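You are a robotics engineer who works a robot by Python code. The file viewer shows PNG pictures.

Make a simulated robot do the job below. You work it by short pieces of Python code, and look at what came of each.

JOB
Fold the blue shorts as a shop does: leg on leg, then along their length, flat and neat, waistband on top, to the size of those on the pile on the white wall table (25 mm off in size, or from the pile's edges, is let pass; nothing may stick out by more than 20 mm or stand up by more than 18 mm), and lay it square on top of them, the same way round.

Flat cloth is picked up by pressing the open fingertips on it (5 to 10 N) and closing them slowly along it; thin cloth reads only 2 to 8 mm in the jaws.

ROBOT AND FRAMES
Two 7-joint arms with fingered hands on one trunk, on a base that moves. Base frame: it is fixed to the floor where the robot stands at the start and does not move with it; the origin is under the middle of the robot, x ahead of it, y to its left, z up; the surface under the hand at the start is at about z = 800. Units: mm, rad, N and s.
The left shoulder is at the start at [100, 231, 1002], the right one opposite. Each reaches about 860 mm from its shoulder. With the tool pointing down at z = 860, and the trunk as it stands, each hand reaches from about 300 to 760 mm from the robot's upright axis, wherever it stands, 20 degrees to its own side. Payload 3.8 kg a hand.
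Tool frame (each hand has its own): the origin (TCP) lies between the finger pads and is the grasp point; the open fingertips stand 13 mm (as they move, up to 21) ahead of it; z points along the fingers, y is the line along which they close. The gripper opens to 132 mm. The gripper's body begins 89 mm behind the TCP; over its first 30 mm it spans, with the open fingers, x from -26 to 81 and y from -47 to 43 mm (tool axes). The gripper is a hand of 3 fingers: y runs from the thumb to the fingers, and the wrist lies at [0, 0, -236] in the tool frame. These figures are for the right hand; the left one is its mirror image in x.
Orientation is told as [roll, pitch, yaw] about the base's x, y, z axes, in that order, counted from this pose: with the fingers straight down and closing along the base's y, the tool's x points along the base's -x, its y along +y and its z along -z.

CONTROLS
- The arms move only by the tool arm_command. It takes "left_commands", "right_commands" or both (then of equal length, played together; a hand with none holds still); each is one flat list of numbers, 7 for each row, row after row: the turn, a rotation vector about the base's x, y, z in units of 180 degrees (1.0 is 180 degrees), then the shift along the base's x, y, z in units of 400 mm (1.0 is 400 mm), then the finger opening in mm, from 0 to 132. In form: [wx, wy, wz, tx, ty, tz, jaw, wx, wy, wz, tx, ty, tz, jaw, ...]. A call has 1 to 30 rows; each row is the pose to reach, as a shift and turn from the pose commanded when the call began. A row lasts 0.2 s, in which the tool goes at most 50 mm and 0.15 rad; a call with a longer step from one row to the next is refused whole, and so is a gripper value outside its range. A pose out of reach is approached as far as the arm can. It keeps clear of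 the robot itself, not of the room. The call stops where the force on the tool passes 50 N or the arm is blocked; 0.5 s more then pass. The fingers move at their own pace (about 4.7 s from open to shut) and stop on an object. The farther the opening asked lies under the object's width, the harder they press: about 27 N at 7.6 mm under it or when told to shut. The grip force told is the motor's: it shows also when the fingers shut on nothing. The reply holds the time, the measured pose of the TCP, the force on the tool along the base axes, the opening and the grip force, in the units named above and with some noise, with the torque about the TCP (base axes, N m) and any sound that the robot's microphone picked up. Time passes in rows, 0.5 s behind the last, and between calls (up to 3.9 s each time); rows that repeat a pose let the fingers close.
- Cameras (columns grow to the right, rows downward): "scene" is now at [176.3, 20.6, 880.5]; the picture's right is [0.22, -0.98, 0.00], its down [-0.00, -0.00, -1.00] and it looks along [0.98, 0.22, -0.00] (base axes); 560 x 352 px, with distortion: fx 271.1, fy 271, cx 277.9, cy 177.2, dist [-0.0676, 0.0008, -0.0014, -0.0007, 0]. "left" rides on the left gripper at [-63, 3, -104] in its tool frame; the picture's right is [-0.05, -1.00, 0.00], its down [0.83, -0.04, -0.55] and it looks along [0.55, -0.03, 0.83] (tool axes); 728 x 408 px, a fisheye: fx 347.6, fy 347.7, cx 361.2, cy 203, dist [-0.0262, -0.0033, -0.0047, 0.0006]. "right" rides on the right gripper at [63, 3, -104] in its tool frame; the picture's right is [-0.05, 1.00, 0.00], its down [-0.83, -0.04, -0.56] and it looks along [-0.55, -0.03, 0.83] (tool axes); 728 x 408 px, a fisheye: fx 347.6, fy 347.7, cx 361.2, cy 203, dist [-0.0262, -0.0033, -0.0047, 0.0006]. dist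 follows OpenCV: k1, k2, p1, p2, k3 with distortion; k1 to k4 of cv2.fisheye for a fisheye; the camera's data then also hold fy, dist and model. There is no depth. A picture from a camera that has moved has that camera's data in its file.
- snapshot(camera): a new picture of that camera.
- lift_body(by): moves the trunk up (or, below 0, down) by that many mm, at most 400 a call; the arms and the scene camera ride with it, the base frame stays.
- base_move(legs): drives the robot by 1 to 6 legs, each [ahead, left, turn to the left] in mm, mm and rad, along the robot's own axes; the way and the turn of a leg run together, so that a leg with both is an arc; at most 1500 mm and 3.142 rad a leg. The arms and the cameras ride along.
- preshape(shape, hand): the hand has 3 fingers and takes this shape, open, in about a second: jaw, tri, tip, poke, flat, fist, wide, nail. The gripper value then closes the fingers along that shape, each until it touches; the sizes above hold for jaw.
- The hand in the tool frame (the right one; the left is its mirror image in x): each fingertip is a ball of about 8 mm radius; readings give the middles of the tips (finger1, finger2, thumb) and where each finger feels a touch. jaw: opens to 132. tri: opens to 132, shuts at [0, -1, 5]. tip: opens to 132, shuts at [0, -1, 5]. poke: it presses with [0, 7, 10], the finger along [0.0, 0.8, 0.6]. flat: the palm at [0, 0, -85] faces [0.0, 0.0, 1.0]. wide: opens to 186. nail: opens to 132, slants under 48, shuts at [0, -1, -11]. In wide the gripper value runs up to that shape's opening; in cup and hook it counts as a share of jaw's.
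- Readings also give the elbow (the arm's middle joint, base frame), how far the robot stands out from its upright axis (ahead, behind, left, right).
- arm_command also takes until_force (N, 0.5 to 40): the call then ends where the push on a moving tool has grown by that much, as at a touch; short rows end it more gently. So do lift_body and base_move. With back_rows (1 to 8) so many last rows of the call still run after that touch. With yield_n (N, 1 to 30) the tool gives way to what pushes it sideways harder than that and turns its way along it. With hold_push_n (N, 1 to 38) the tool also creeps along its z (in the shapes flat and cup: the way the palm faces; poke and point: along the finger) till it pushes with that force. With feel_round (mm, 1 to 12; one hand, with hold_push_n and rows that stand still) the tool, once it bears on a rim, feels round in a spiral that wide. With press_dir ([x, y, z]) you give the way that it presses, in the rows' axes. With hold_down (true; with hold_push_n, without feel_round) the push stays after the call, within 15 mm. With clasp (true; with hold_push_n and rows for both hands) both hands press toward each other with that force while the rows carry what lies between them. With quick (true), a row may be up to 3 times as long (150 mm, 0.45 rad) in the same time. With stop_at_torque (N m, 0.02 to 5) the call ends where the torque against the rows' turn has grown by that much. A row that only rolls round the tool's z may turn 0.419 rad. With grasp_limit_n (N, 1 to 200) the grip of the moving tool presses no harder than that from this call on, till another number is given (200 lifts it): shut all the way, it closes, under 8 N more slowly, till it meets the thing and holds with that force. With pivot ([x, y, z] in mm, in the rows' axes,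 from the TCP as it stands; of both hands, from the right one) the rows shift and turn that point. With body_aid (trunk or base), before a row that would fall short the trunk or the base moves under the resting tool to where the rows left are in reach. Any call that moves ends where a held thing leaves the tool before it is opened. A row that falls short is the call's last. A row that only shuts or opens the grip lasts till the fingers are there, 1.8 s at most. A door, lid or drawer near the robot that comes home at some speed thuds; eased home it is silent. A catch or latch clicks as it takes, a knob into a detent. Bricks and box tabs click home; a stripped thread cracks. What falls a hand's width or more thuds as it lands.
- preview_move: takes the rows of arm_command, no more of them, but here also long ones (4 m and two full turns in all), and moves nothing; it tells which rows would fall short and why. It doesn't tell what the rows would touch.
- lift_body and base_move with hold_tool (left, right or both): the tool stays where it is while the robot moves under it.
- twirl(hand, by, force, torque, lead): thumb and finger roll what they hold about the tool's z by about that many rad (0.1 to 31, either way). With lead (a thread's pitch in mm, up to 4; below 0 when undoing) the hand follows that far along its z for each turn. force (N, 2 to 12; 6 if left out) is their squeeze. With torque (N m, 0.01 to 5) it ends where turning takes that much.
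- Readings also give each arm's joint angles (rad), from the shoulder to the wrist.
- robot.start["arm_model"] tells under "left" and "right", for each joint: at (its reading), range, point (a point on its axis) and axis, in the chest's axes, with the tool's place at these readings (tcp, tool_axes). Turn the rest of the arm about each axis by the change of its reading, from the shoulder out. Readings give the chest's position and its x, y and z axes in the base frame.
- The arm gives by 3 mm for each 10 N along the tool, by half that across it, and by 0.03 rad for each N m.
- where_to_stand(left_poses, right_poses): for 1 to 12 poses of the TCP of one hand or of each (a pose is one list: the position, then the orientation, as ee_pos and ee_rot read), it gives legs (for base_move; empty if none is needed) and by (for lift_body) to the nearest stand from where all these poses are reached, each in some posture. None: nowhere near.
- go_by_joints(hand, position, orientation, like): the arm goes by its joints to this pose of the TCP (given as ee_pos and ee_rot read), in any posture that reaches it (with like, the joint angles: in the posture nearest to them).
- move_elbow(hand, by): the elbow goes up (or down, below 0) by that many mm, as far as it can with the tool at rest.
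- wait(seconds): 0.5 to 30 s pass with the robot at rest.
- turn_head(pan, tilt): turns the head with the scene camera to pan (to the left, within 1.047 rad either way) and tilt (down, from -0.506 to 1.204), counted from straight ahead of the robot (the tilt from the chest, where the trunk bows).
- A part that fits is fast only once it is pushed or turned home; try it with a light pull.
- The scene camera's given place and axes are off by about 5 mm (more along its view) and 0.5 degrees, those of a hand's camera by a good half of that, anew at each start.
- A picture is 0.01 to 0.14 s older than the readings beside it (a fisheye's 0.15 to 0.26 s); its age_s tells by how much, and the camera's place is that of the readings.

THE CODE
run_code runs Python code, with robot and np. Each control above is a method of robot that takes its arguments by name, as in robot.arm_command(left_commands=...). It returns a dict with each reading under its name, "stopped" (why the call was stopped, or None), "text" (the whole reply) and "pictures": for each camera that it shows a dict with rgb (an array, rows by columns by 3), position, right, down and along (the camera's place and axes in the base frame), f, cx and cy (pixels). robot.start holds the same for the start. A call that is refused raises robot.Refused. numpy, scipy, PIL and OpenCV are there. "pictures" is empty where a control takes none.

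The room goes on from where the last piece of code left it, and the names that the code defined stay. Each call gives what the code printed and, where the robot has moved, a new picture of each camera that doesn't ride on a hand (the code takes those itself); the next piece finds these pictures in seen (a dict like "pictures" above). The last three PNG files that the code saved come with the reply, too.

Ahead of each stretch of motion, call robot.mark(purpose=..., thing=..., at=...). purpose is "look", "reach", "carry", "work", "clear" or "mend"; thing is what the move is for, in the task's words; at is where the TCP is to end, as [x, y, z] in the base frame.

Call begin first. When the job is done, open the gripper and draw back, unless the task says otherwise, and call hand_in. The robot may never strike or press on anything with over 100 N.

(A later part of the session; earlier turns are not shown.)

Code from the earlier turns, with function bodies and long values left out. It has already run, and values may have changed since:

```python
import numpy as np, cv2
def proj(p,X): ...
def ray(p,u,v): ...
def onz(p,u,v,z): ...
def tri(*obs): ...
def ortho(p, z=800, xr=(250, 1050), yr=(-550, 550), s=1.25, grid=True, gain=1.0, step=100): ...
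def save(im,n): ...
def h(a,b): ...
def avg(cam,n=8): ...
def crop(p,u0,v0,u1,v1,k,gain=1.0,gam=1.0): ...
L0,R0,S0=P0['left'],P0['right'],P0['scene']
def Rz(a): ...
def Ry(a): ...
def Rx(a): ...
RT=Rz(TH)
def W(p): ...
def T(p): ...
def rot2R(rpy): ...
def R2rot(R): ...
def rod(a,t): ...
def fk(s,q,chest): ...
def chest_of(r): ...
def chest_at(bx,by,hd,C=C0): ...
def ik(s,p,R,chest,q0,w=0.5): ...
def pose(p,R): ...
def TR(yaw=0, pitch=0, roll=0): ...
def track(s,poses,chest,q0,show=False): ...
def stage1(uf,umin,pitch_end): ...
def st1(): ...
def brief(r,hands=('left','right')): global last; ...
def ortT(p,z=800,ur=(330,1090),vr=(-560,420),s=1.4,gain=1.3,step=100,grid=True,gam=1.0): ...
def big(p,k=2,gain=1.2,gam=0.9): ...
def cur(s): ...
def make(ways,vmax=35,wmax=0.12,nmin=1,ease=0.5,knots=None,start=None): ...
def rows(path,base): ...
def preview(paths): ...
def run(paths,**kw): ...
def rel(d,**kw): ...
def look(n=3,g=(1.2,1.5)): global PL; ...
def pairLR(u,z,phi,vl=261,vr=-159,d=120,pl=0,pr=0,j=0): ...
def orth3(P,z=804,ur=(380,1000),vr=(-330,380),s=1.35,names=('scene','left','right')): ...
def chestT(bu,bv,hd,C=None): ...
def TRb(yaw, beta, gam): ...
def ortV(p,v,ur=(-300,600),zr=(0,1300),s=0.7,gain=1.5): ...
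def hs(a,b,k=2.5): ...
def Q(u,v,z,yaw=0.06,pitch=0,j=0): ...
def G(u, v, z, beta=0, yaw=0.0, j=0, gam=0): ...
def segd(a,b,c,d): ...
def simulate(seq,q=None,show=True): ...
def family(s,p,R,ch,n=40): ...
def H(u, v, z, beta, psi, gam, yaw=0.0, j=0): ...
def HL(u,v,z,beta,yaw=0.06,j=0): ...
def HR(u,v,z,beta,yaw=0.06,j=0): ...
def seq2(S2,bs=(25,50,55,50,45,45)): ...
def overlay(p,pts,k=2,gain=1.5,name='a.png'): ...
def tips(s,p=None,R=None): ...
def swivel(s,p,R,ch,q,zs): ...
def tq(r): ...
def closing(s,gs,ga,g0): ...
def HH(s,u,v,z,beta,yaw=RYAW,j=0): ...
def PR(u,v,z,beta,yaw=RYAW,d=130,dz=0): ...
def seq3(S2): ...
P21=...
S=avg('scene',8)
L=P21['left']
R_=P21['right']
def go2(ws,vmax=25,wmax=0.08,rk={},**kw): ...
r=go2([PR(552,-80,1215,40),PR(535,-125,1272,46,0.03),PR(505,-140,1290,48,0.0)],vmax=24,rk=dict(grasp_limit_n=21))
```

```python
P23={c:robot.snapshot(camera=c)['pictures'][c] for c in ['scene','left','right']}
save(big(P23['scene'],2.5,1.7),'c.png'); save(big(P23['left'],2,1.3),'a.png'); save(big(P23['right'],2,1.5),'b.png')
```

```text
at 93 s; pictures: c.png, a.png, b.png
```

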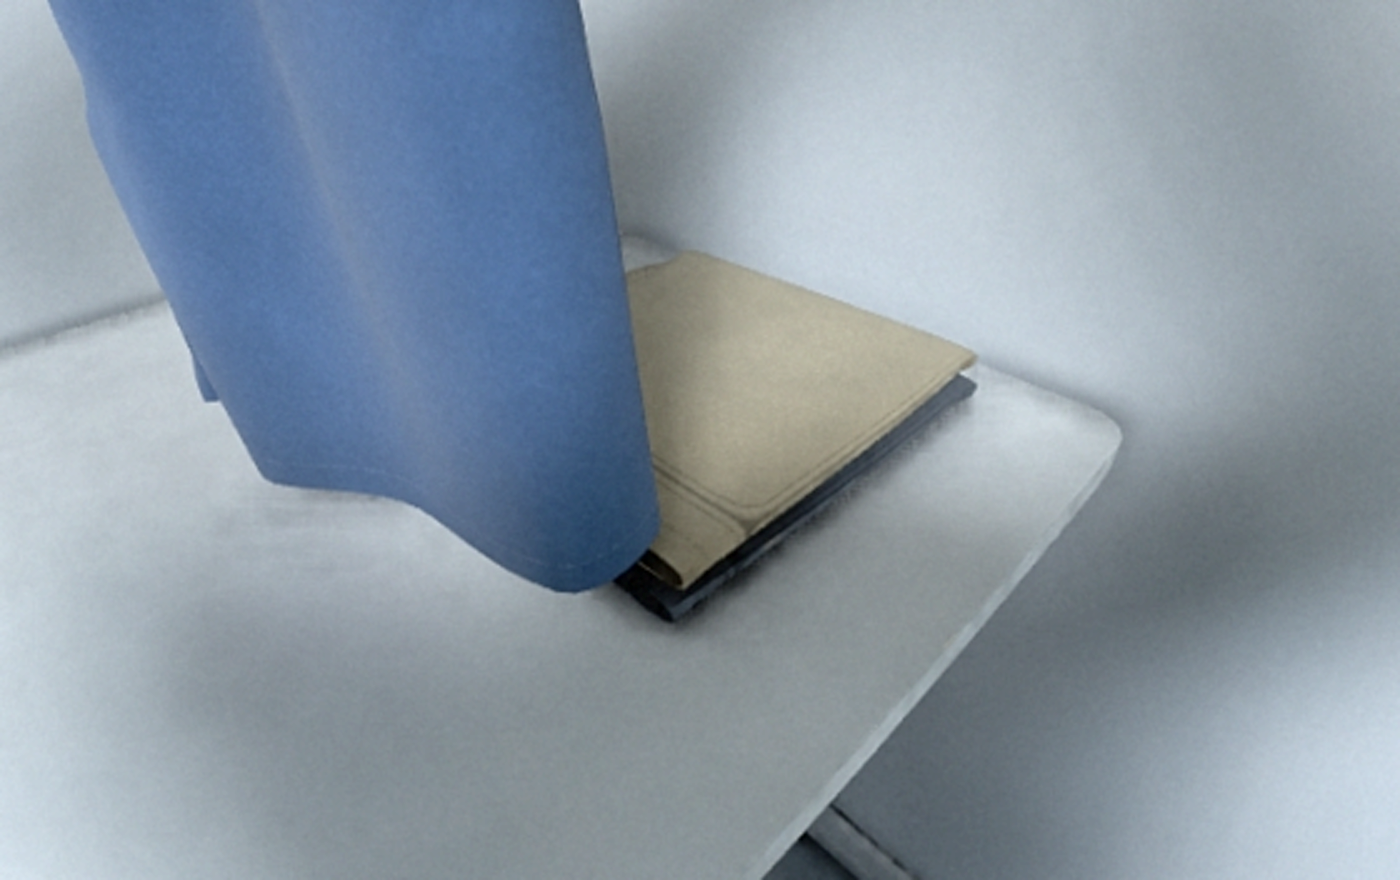

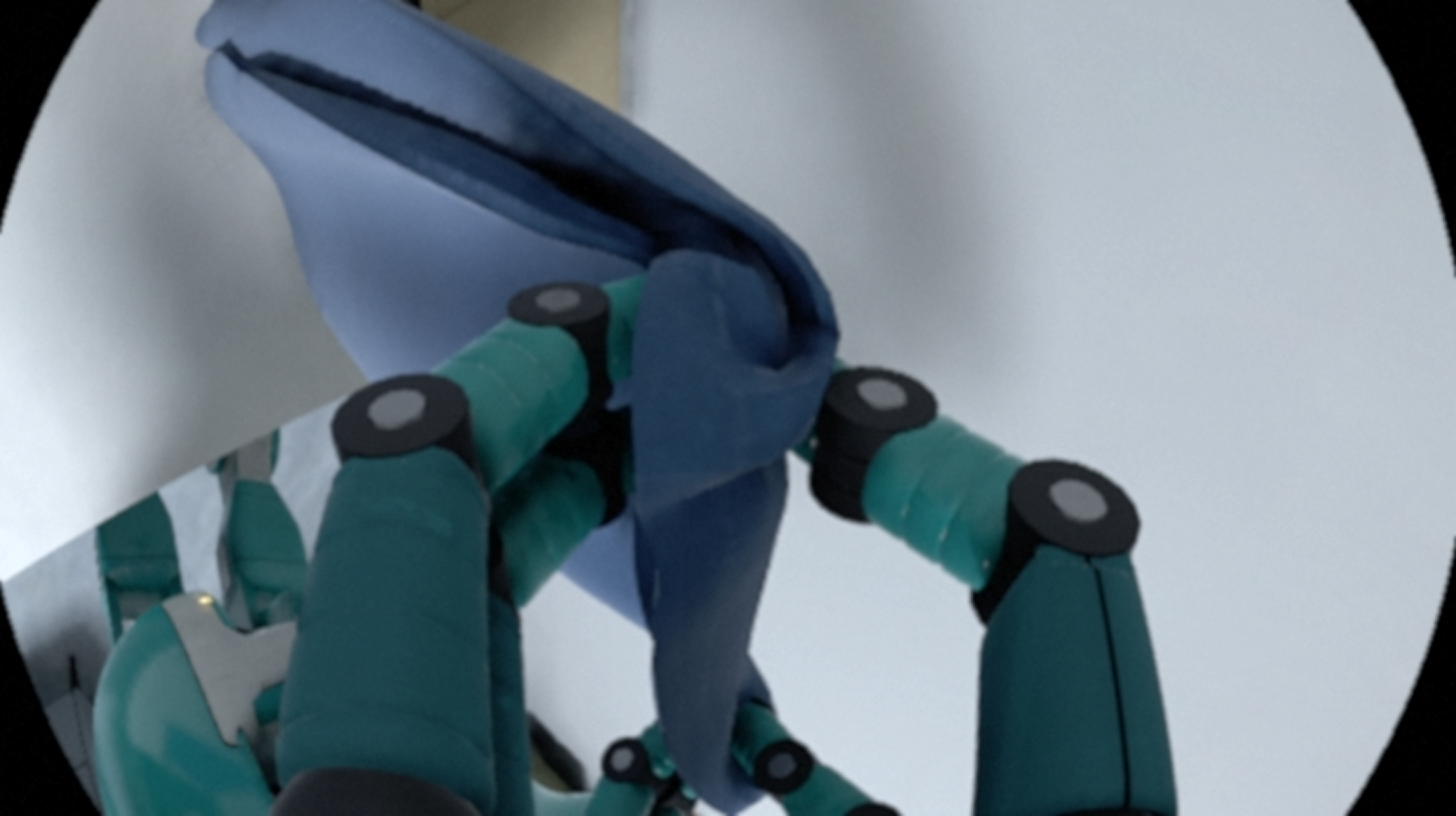

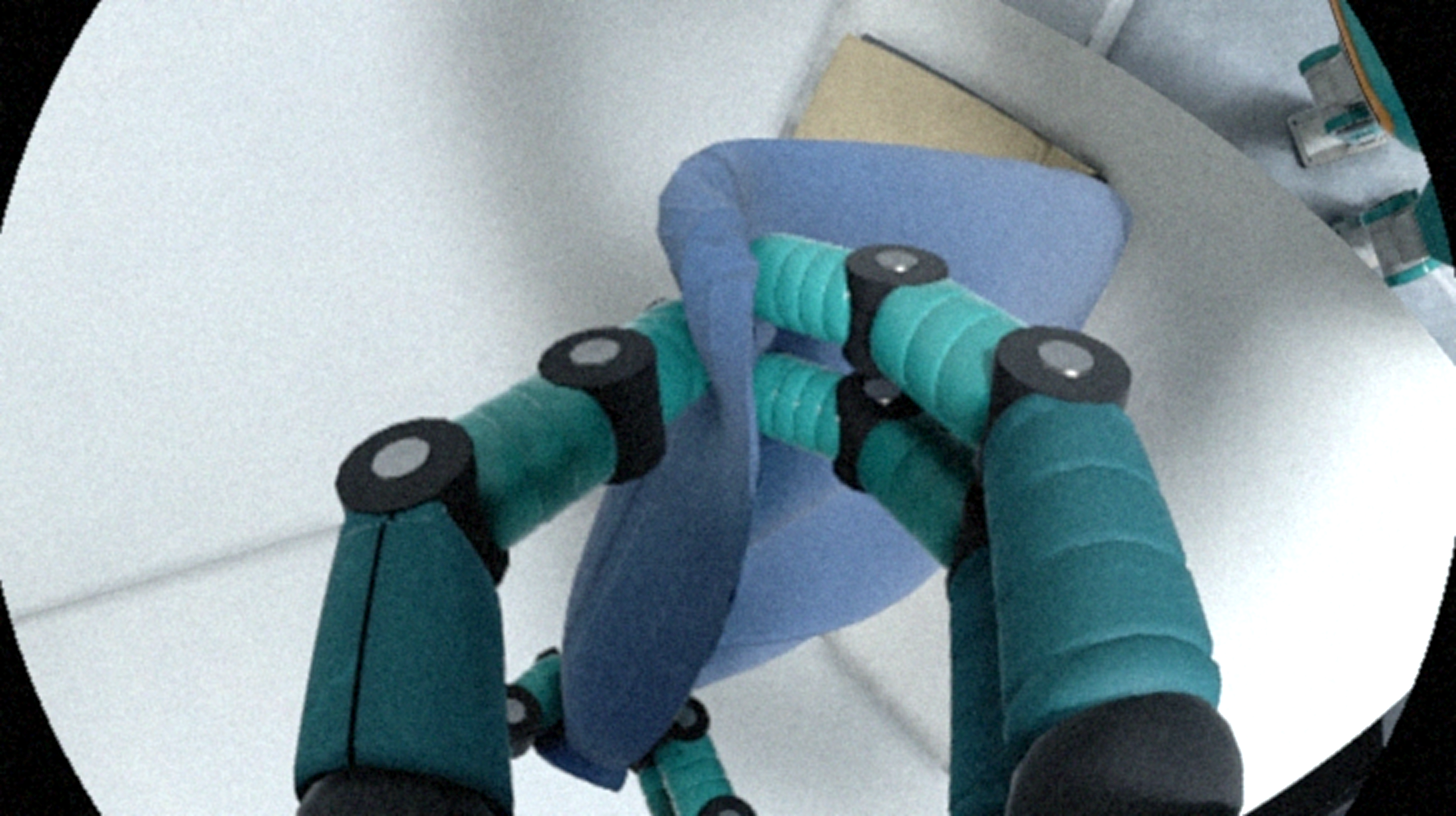

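```python
S,L,R_=P23['scene'],P23['left'],P23['right']
for n,obs in [('outer corner A',[(S,*hs(268,481)),(L,*h(208,75))]),('outer corner B',[(S,*hs(207,401)),(L,*h(198,35))]),
              ('valley',[(S,*hs(405,502)),(L,*h(275,185))]),('bulge',[(S,*hs(565,592)),(R_,*h(1131,215))]),('near',[(S,*hs(658,535)),(R_,*h(1085,176))])]:
    X,e=tri(*obs); print(n,T(X),e)
hem=[(268,481),(330,490),(405,502),(460,540),(520,578),(565,592),(620,572),(658,535)]
for z in (830,845): print(z,[T(onz(S,*hs(*q),z))[:2].round().tolist() for q in hem])
save(ortT(S,838,ur=(420,860),vr=(-330,-30),s=2.2,step=50,gain=1.7),'a.png')
save(ortT(L,838,ur=(420,860),vr=(-330,-30),s=2.2,step=50,gain=1.4),'b.png')
save(ortT(R_,838,ur=(420,860),vr=(-330,-30),s=2.2,step=50,gain=1.4),'c.png')
```

```text
outer corner A [ 679.7 -120.6  811.4] [array([ 2.1, -1.1]), array([-1.8,  0.6])]
outer corner B [ 711.3 -111.9  850.5] [array([ 1.8, -0.8]), array([-1.5,  0.5])]
valley [ 584.  -159.2  833. ] [array([ 1.8, -1.1]), array([-1.4,  0.3])]
bulge [ 473.2 -172.3  852.4] [array([ 3.1, -1.3]), array([1.1, 1.6])]
near [ 471.4 -216.2  852.6] [array([ 4.7, -1.6]), array([1.6, 2.8])]
830 [[649.0, -115.0], [621.0, -135.0], [588.0, -158.0], [547.0, -164.0], [511.0, -171.0], [492.0, -180.0], [486.0, -202.0], [491.0, -227.0]]
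845 [[625.0, -114.0], [599.0, -132.0], [568.0, -153.0], [531.0, -159.0], [497.0, -165.0], [480.0, -173.0], [474.0, -193.0], [479.0, -217.0]]
at 93 s; pictures: a.png, b.png, c.png
```

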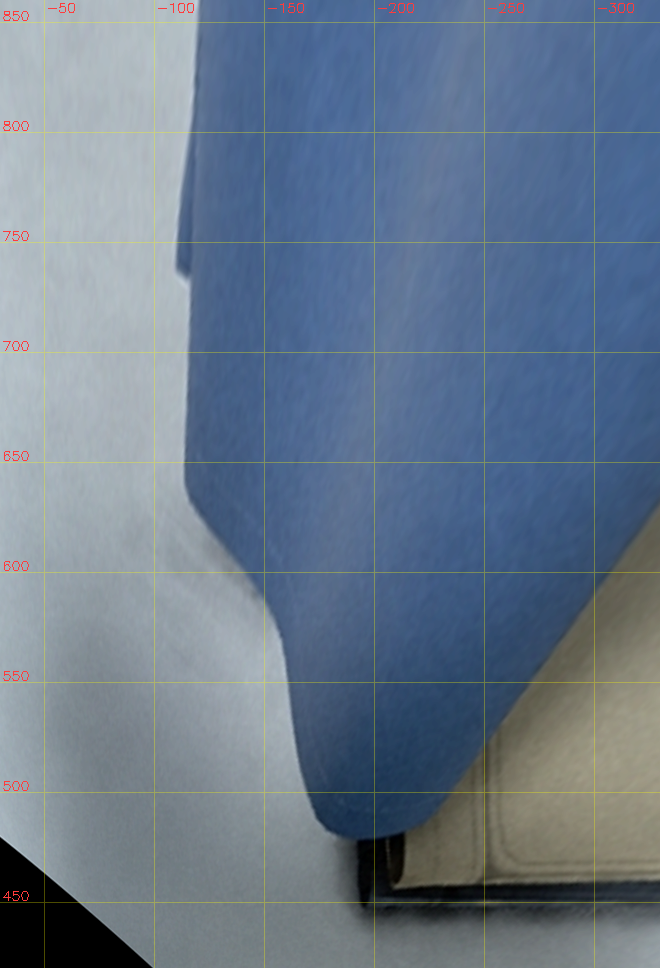

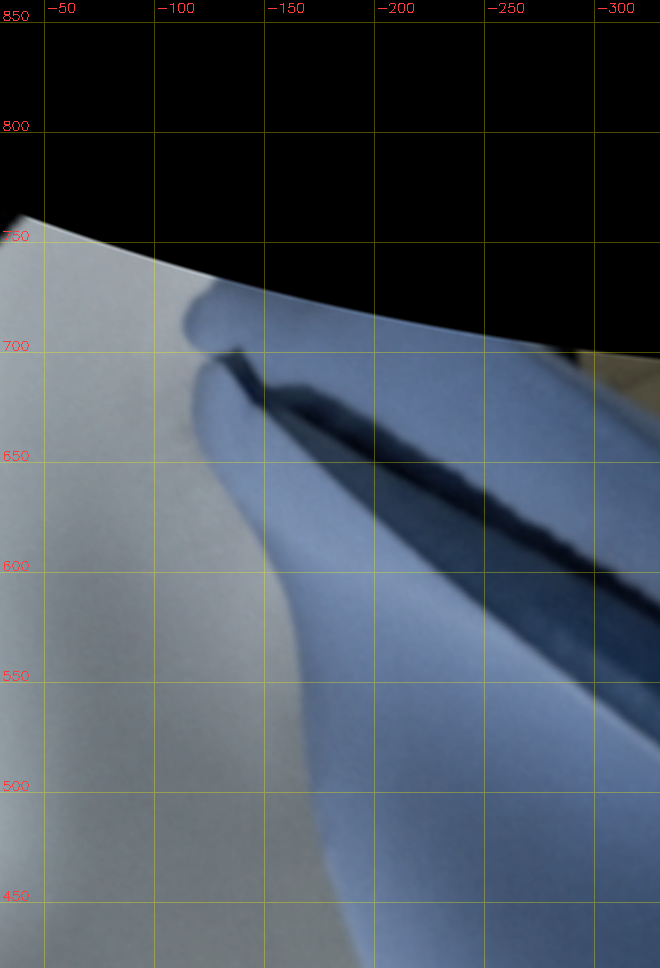

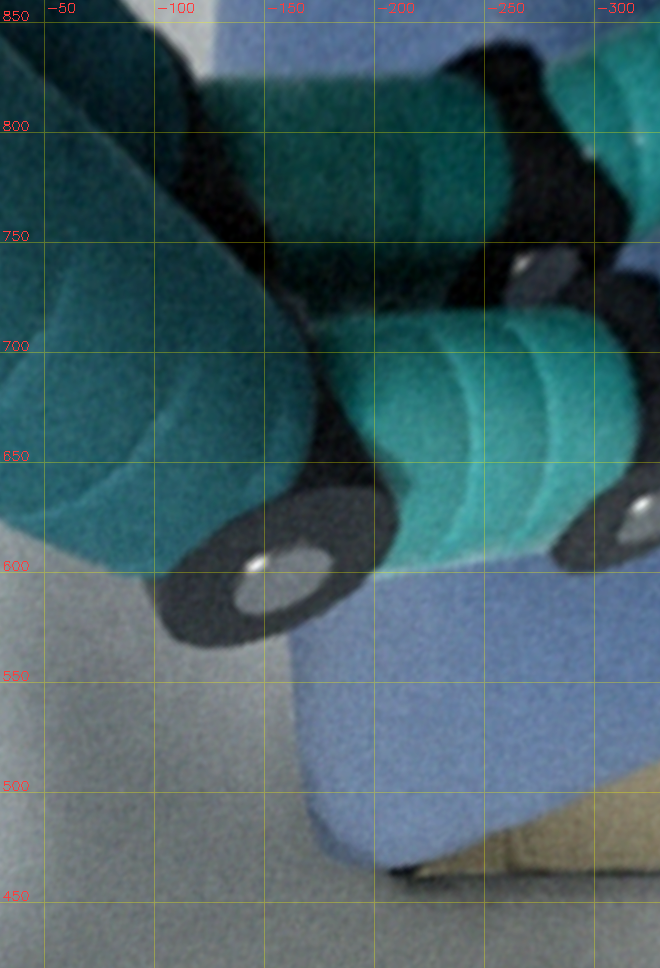

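```python
def PR2(u,v,z,beta,yaw=0.0,d=127,dz=12,tr=-25,tl=0):
    Lp=HH('left',u+d*np.cos(yaw),v+d*np.sin(yaw),z+dz,beta,yaw); Rp=HH('right',u,v,z,beta,yaw)
    A=RT@Rz(yaw)@Rx(-np.radians(beta))
    return (Lp[0],A@Rz(np.radians(tl))@A.T@Lp[1],0),(Rp[0],A@Rz(np.radians(tr))@A.T@Rp[1],0)
robot.mark(purpose='carry',thing='blue shorts: let the legs hang flat',at=W([510,-125,1292]).tolist())
r=go2([PR2(510,-120,1292,38,-0.12)],vmax=8,wmax=0.05)
def look1():
    global PL
    PL={c:robot.snapshot(camera=c)['pictures'][c] for c in ['scene','left','right']}
    save(big(PL['left'],2,1.3),'a.png'); save(big(PL['right'],2,1.5),'b.png'); save(big(PL['scene'],2.5,1.6),'c.png'); return PL
if r: P24=look1()
```

```text
t 95.9 stopped None
  left T [ 636.7 -135.5 1303.3] z_ax [-0.1, -0.61, -0.79] y_ax [0.1, 0.78, -0.62] F [-1.2 -0.2 -2.8] gap 9.6 grip 20.8 elb [ 603.3  269.2 1355.1]
     q [2.26, 1.28, -1.32, 1.55, -0.86, 1.35, -0.23] tips [[-12.1, 12.1, 4.8], [12.0, 10.1, 4.1], [0.1, -7.7, 2.8]]
  right T [ 510.6 -120.4 1292.6] z_ax [-0.0, -0.62, -0.78] y_ax [0.09, 0.78, -0.62] F [ 1.5 -0.3 -0.5] gap 5.6 grip 20.8 elb [ 267.5 -146.3 1455.9]
     q [2.91, 0.25, -1.86, 1.11, -0.88, 1.94, 2.22] tips [[11.9, 8.7, 3.1], [-12.0, 8.0, 4.6], [0.1, -7.3, 2.4]]
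  base T [170.9  28.3] -0.567 chest [ 173.1   29.6 1166.1] pitch 0.22 out [530.0, 280.0, 500.0, 300.0] trunk [-461.0, 21.0]
   ["left joints allow a turn about the tool's z of: [2.967, -3.665]", "right joints allow a turn about the tool's z of: [0.698, -5.236]"]
at 97 s; pictures: scene, a.png, b.png, c.png
```

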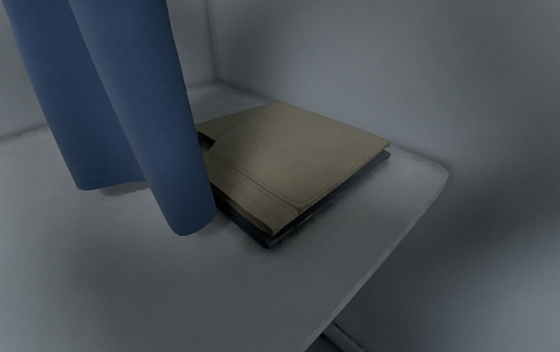

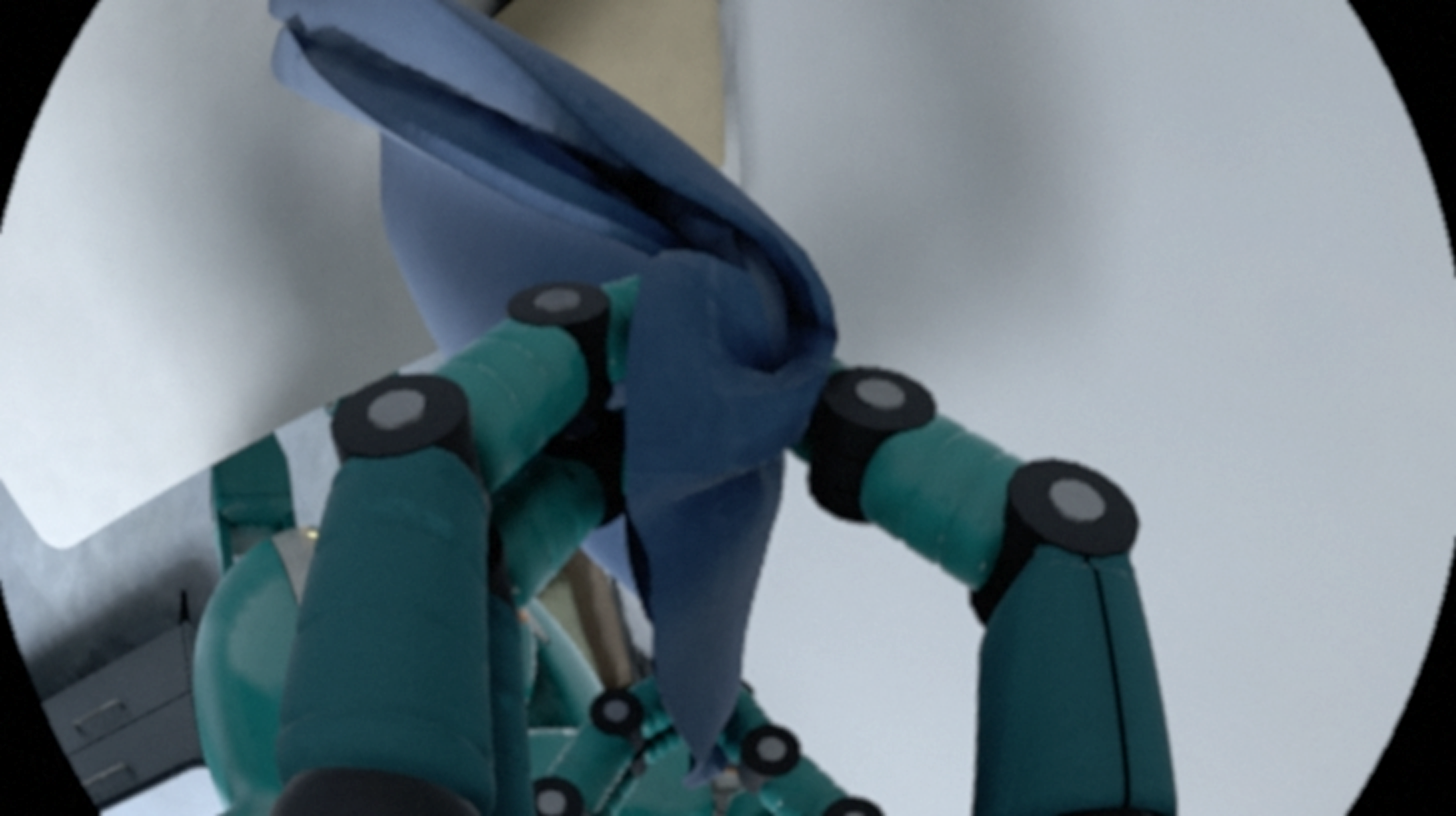

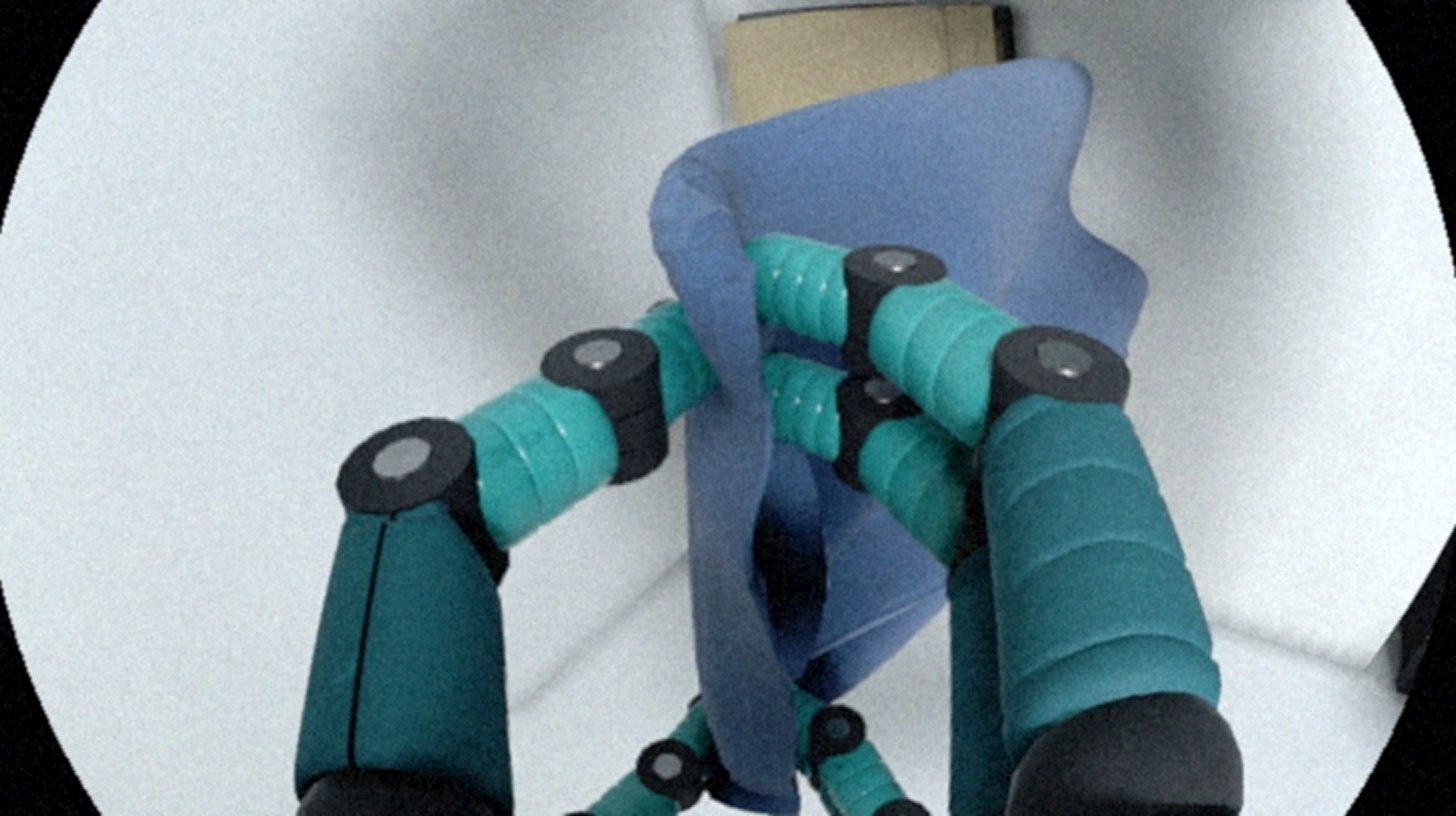

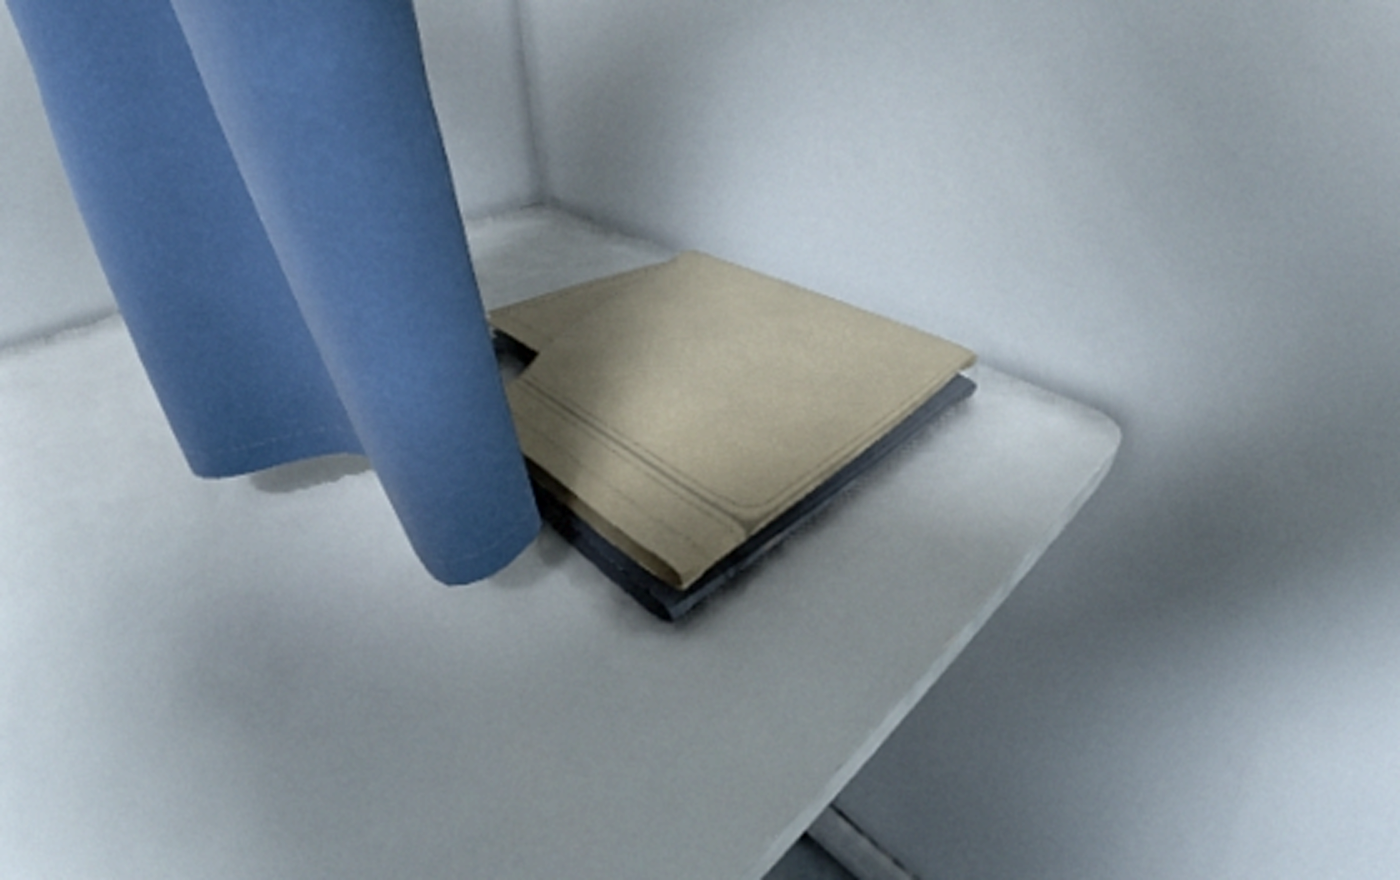

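```python
robot.mark(purpose='carry',thing='blue shorts: take a run-up to drag the legs flat',at=W([505,20,1292]).tolist())
for v,b in [(50,20),(30,22),(10,24),(-10,26)]:
    w=PR2(505,v,1293,b,-0.03,d=128,dz=-3,tr=-18,tl=-12)
    pa=make({'left':[w[0]],'right':[w[1]]},vmax=16,wmax=0.06,ease=1.0)
    t=robot.preview_move(**{s+'_commands':rows(p,cur(s)) for s,p in pa.items()})['text']; print(v,len(pa['left']),t.split('\n')[0])
```

```text
50 18 every row is in reach
30 16 every row is in reach
10 14 every row is in reach
-10 12 every row is in reach
at 98 s; pictures: scene
```

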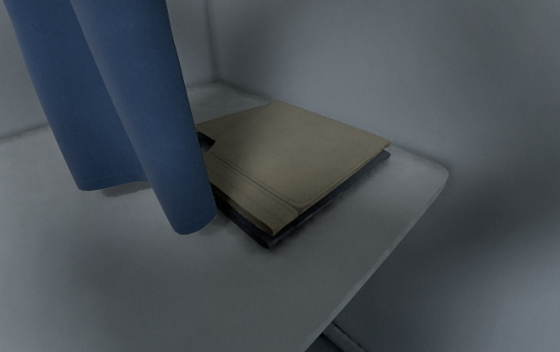

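```python
r=go2([PR2(505,55,1293,20,-0.03,d=128,dz=-3,tr=-18,tl=-12)],vmax=16,wmax=0.06,ease=1.0)
if r:
    r=robot.turn_head(pan=0.3,tilt=0.62); last=r
    P25=look1()
```

```text
t 102.0 stopped None
  left T [ 633.    51.2 1290.9] z_ax [-0.03, -0.32, -0.95] y_ax [0.24, 0.92, -0.32] F [-1.7  0.4 -2.1] gap 7.6 grip 21.2 elb [ 570.8  362.1 1341.7]
     q [2.33, 1.58, -1.3, 1.7, -0.86, 1.81, -0.4] tips [[-12.1, 13.6, 4.9], [12.0, 10.1, 4.1], [0.1, -7.4, 1.8]]
  right T [ 504.7   55.1 1293. ] z_ax [0.06, -0.35, -0.94] y_ax [-0.09, 0.93, -0.35] F [ 1.4 -0.2 -1.2] gap 5.6 grip 20.5 elb [ 283.5  -53.6 1409.9]
     q [2.94, -0.07, -1.63, 0.58, -0.7, 2.02, 2.14] tips [[12.4, 9.5, 4.4], [-12.0, 8.0, 4.6], [0.1, -8.2, 1.9]]
  base T [170.9  28.3] -0.567 chest [ 172.6   29.8 1166. ] pitch 0.219 out [440.0, 280.0, 560.0, 310.0] trunk [-461.0, 21.0]
   ["left joints allow a turn about the tool's z of: [2.618, -3.491]", "right joints allow a turn about the tool's z of: [0.873, -5.061]"]
at 104 s; pictures: scene, a.png, b.png, c.png
```

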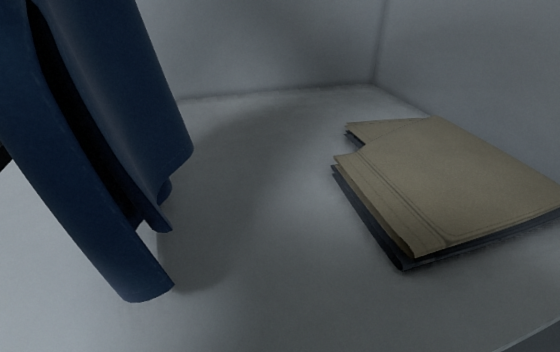

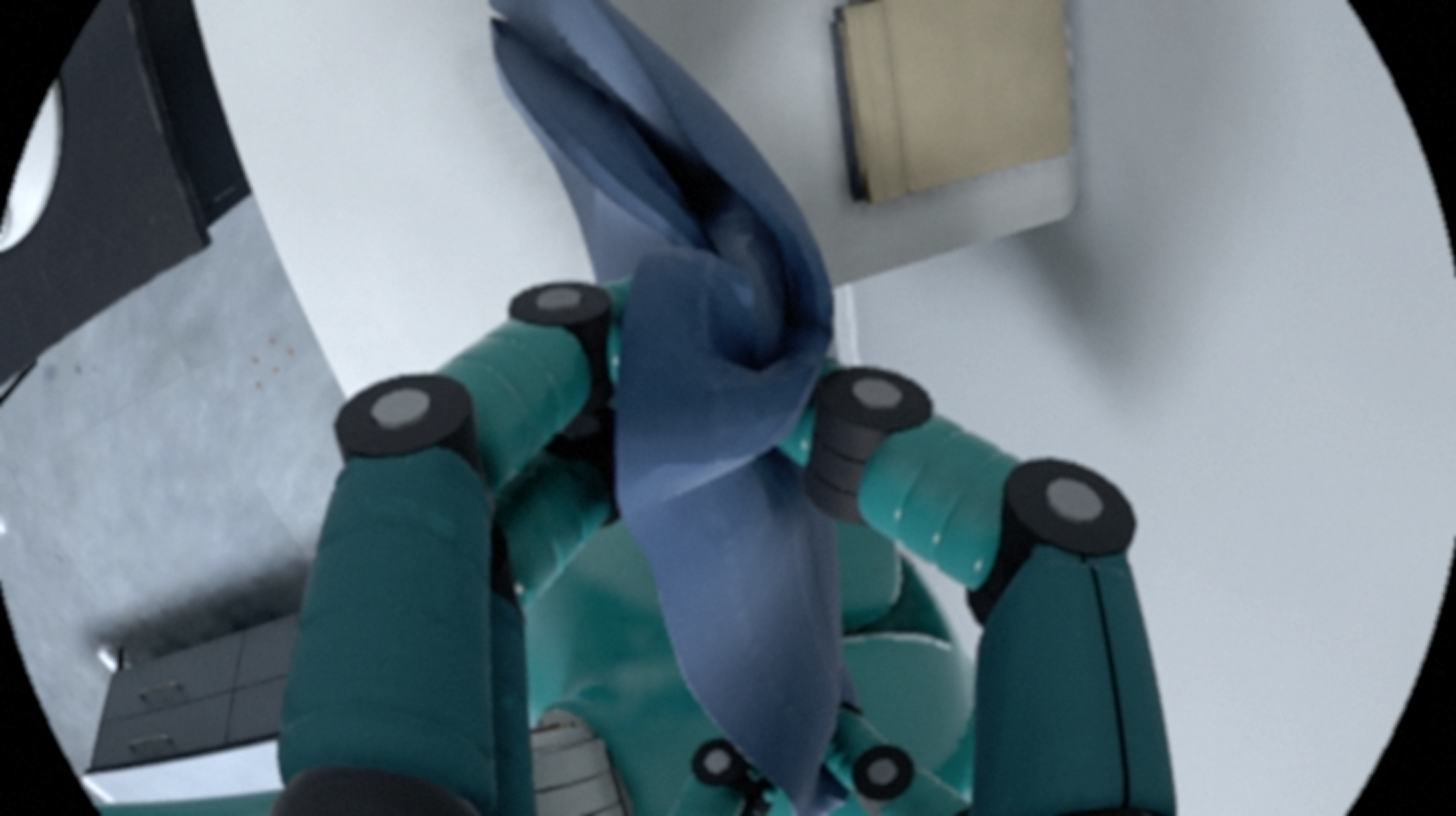

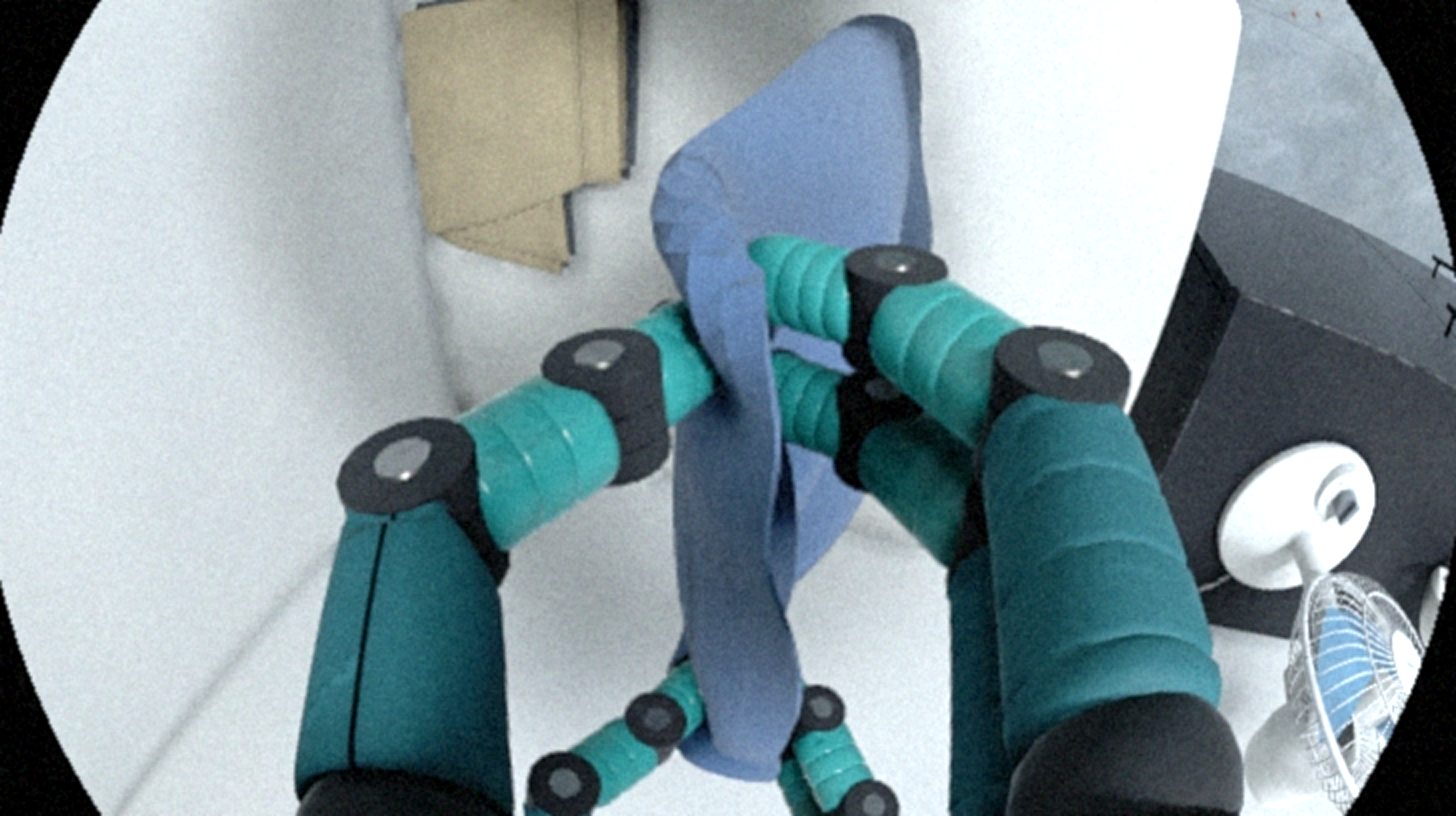

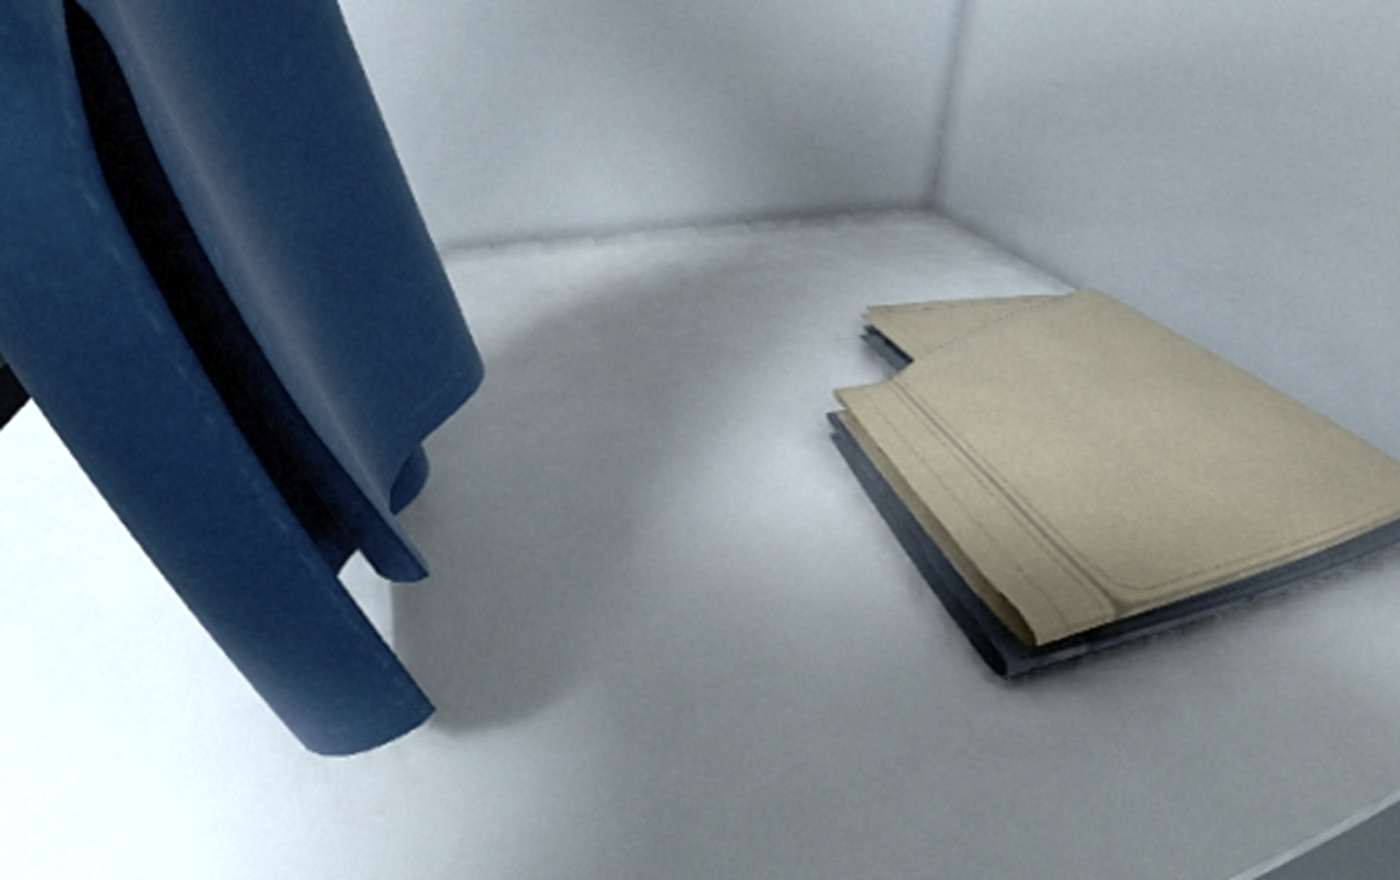

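```python
def PR3(u,v,z,beta,yaw=-0.03,dz=-3,d=127): return PR2(u,v,z,beta,yaw,d=d,dz=dz,tr=-18,tl=-12)
robot.mark(purpose='carry',thing='blue shorts: drag the legs flat towards the pile',at=W([525,-190,1060]).tolist())
r=go2([PR3(503,15,1272,22),PR3(515,-55,1205,25),PR3(527,-125,1130,27),PR3(527,-195,1060,28)],vmax=24,wmax=0.06)
if r: P26=look1()
```

```text
t 108.2 stopped None
  left T [ 653.5 -198.4 1057.6] z_ax [-0.04, -0.46, -0.89] y_ax [0.24, 0.86, -0.46] F [-0.8  0.  -1.1] gap 7.6 grip 20.9 elb [ 643.   208.6 1286.9]
     q [2.0, 1.09, -1.54, 1.74, -1.22, 0.99, -0.23] tips [[-11.4, 11.6, 4.7], [12.0, 10.1, 4.1], [0.1, -7.4, 1.8]]
  right T [ 526.7 -194.1 1059.8] z_ax [0.06, -0.46, -0.89] y_ax [-0.1, 0.88, -0.47] F [ 1.6 -0.1 -0.4] gap 5.6 grip 21.0 elb [ 312.4 -259.9 1407.1]
     q [2.58, 0.44, -1.94, 1.72, -1.12, 1.34, 2.4] tips [[12.4, 9.5, 4.4], [-12.0, 8.0, 4.6], [0.1, -8.2, 1.9]]
  base T [170.9  28.2] -0.567 chest [ 173.7   29.2 1164.4] pitch 0.227 out [580.0, 280.0, 480.0, 300.0] trunk [-461.0, 21.0]
   ["left joints allow a turn about the tool's z of: [2.793, -4.014]", "right joints allow a turn about the tool's z of: [0.873, -5.411]"]
at 109 s; pictures: scene, a.png, b.png, c.png
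```

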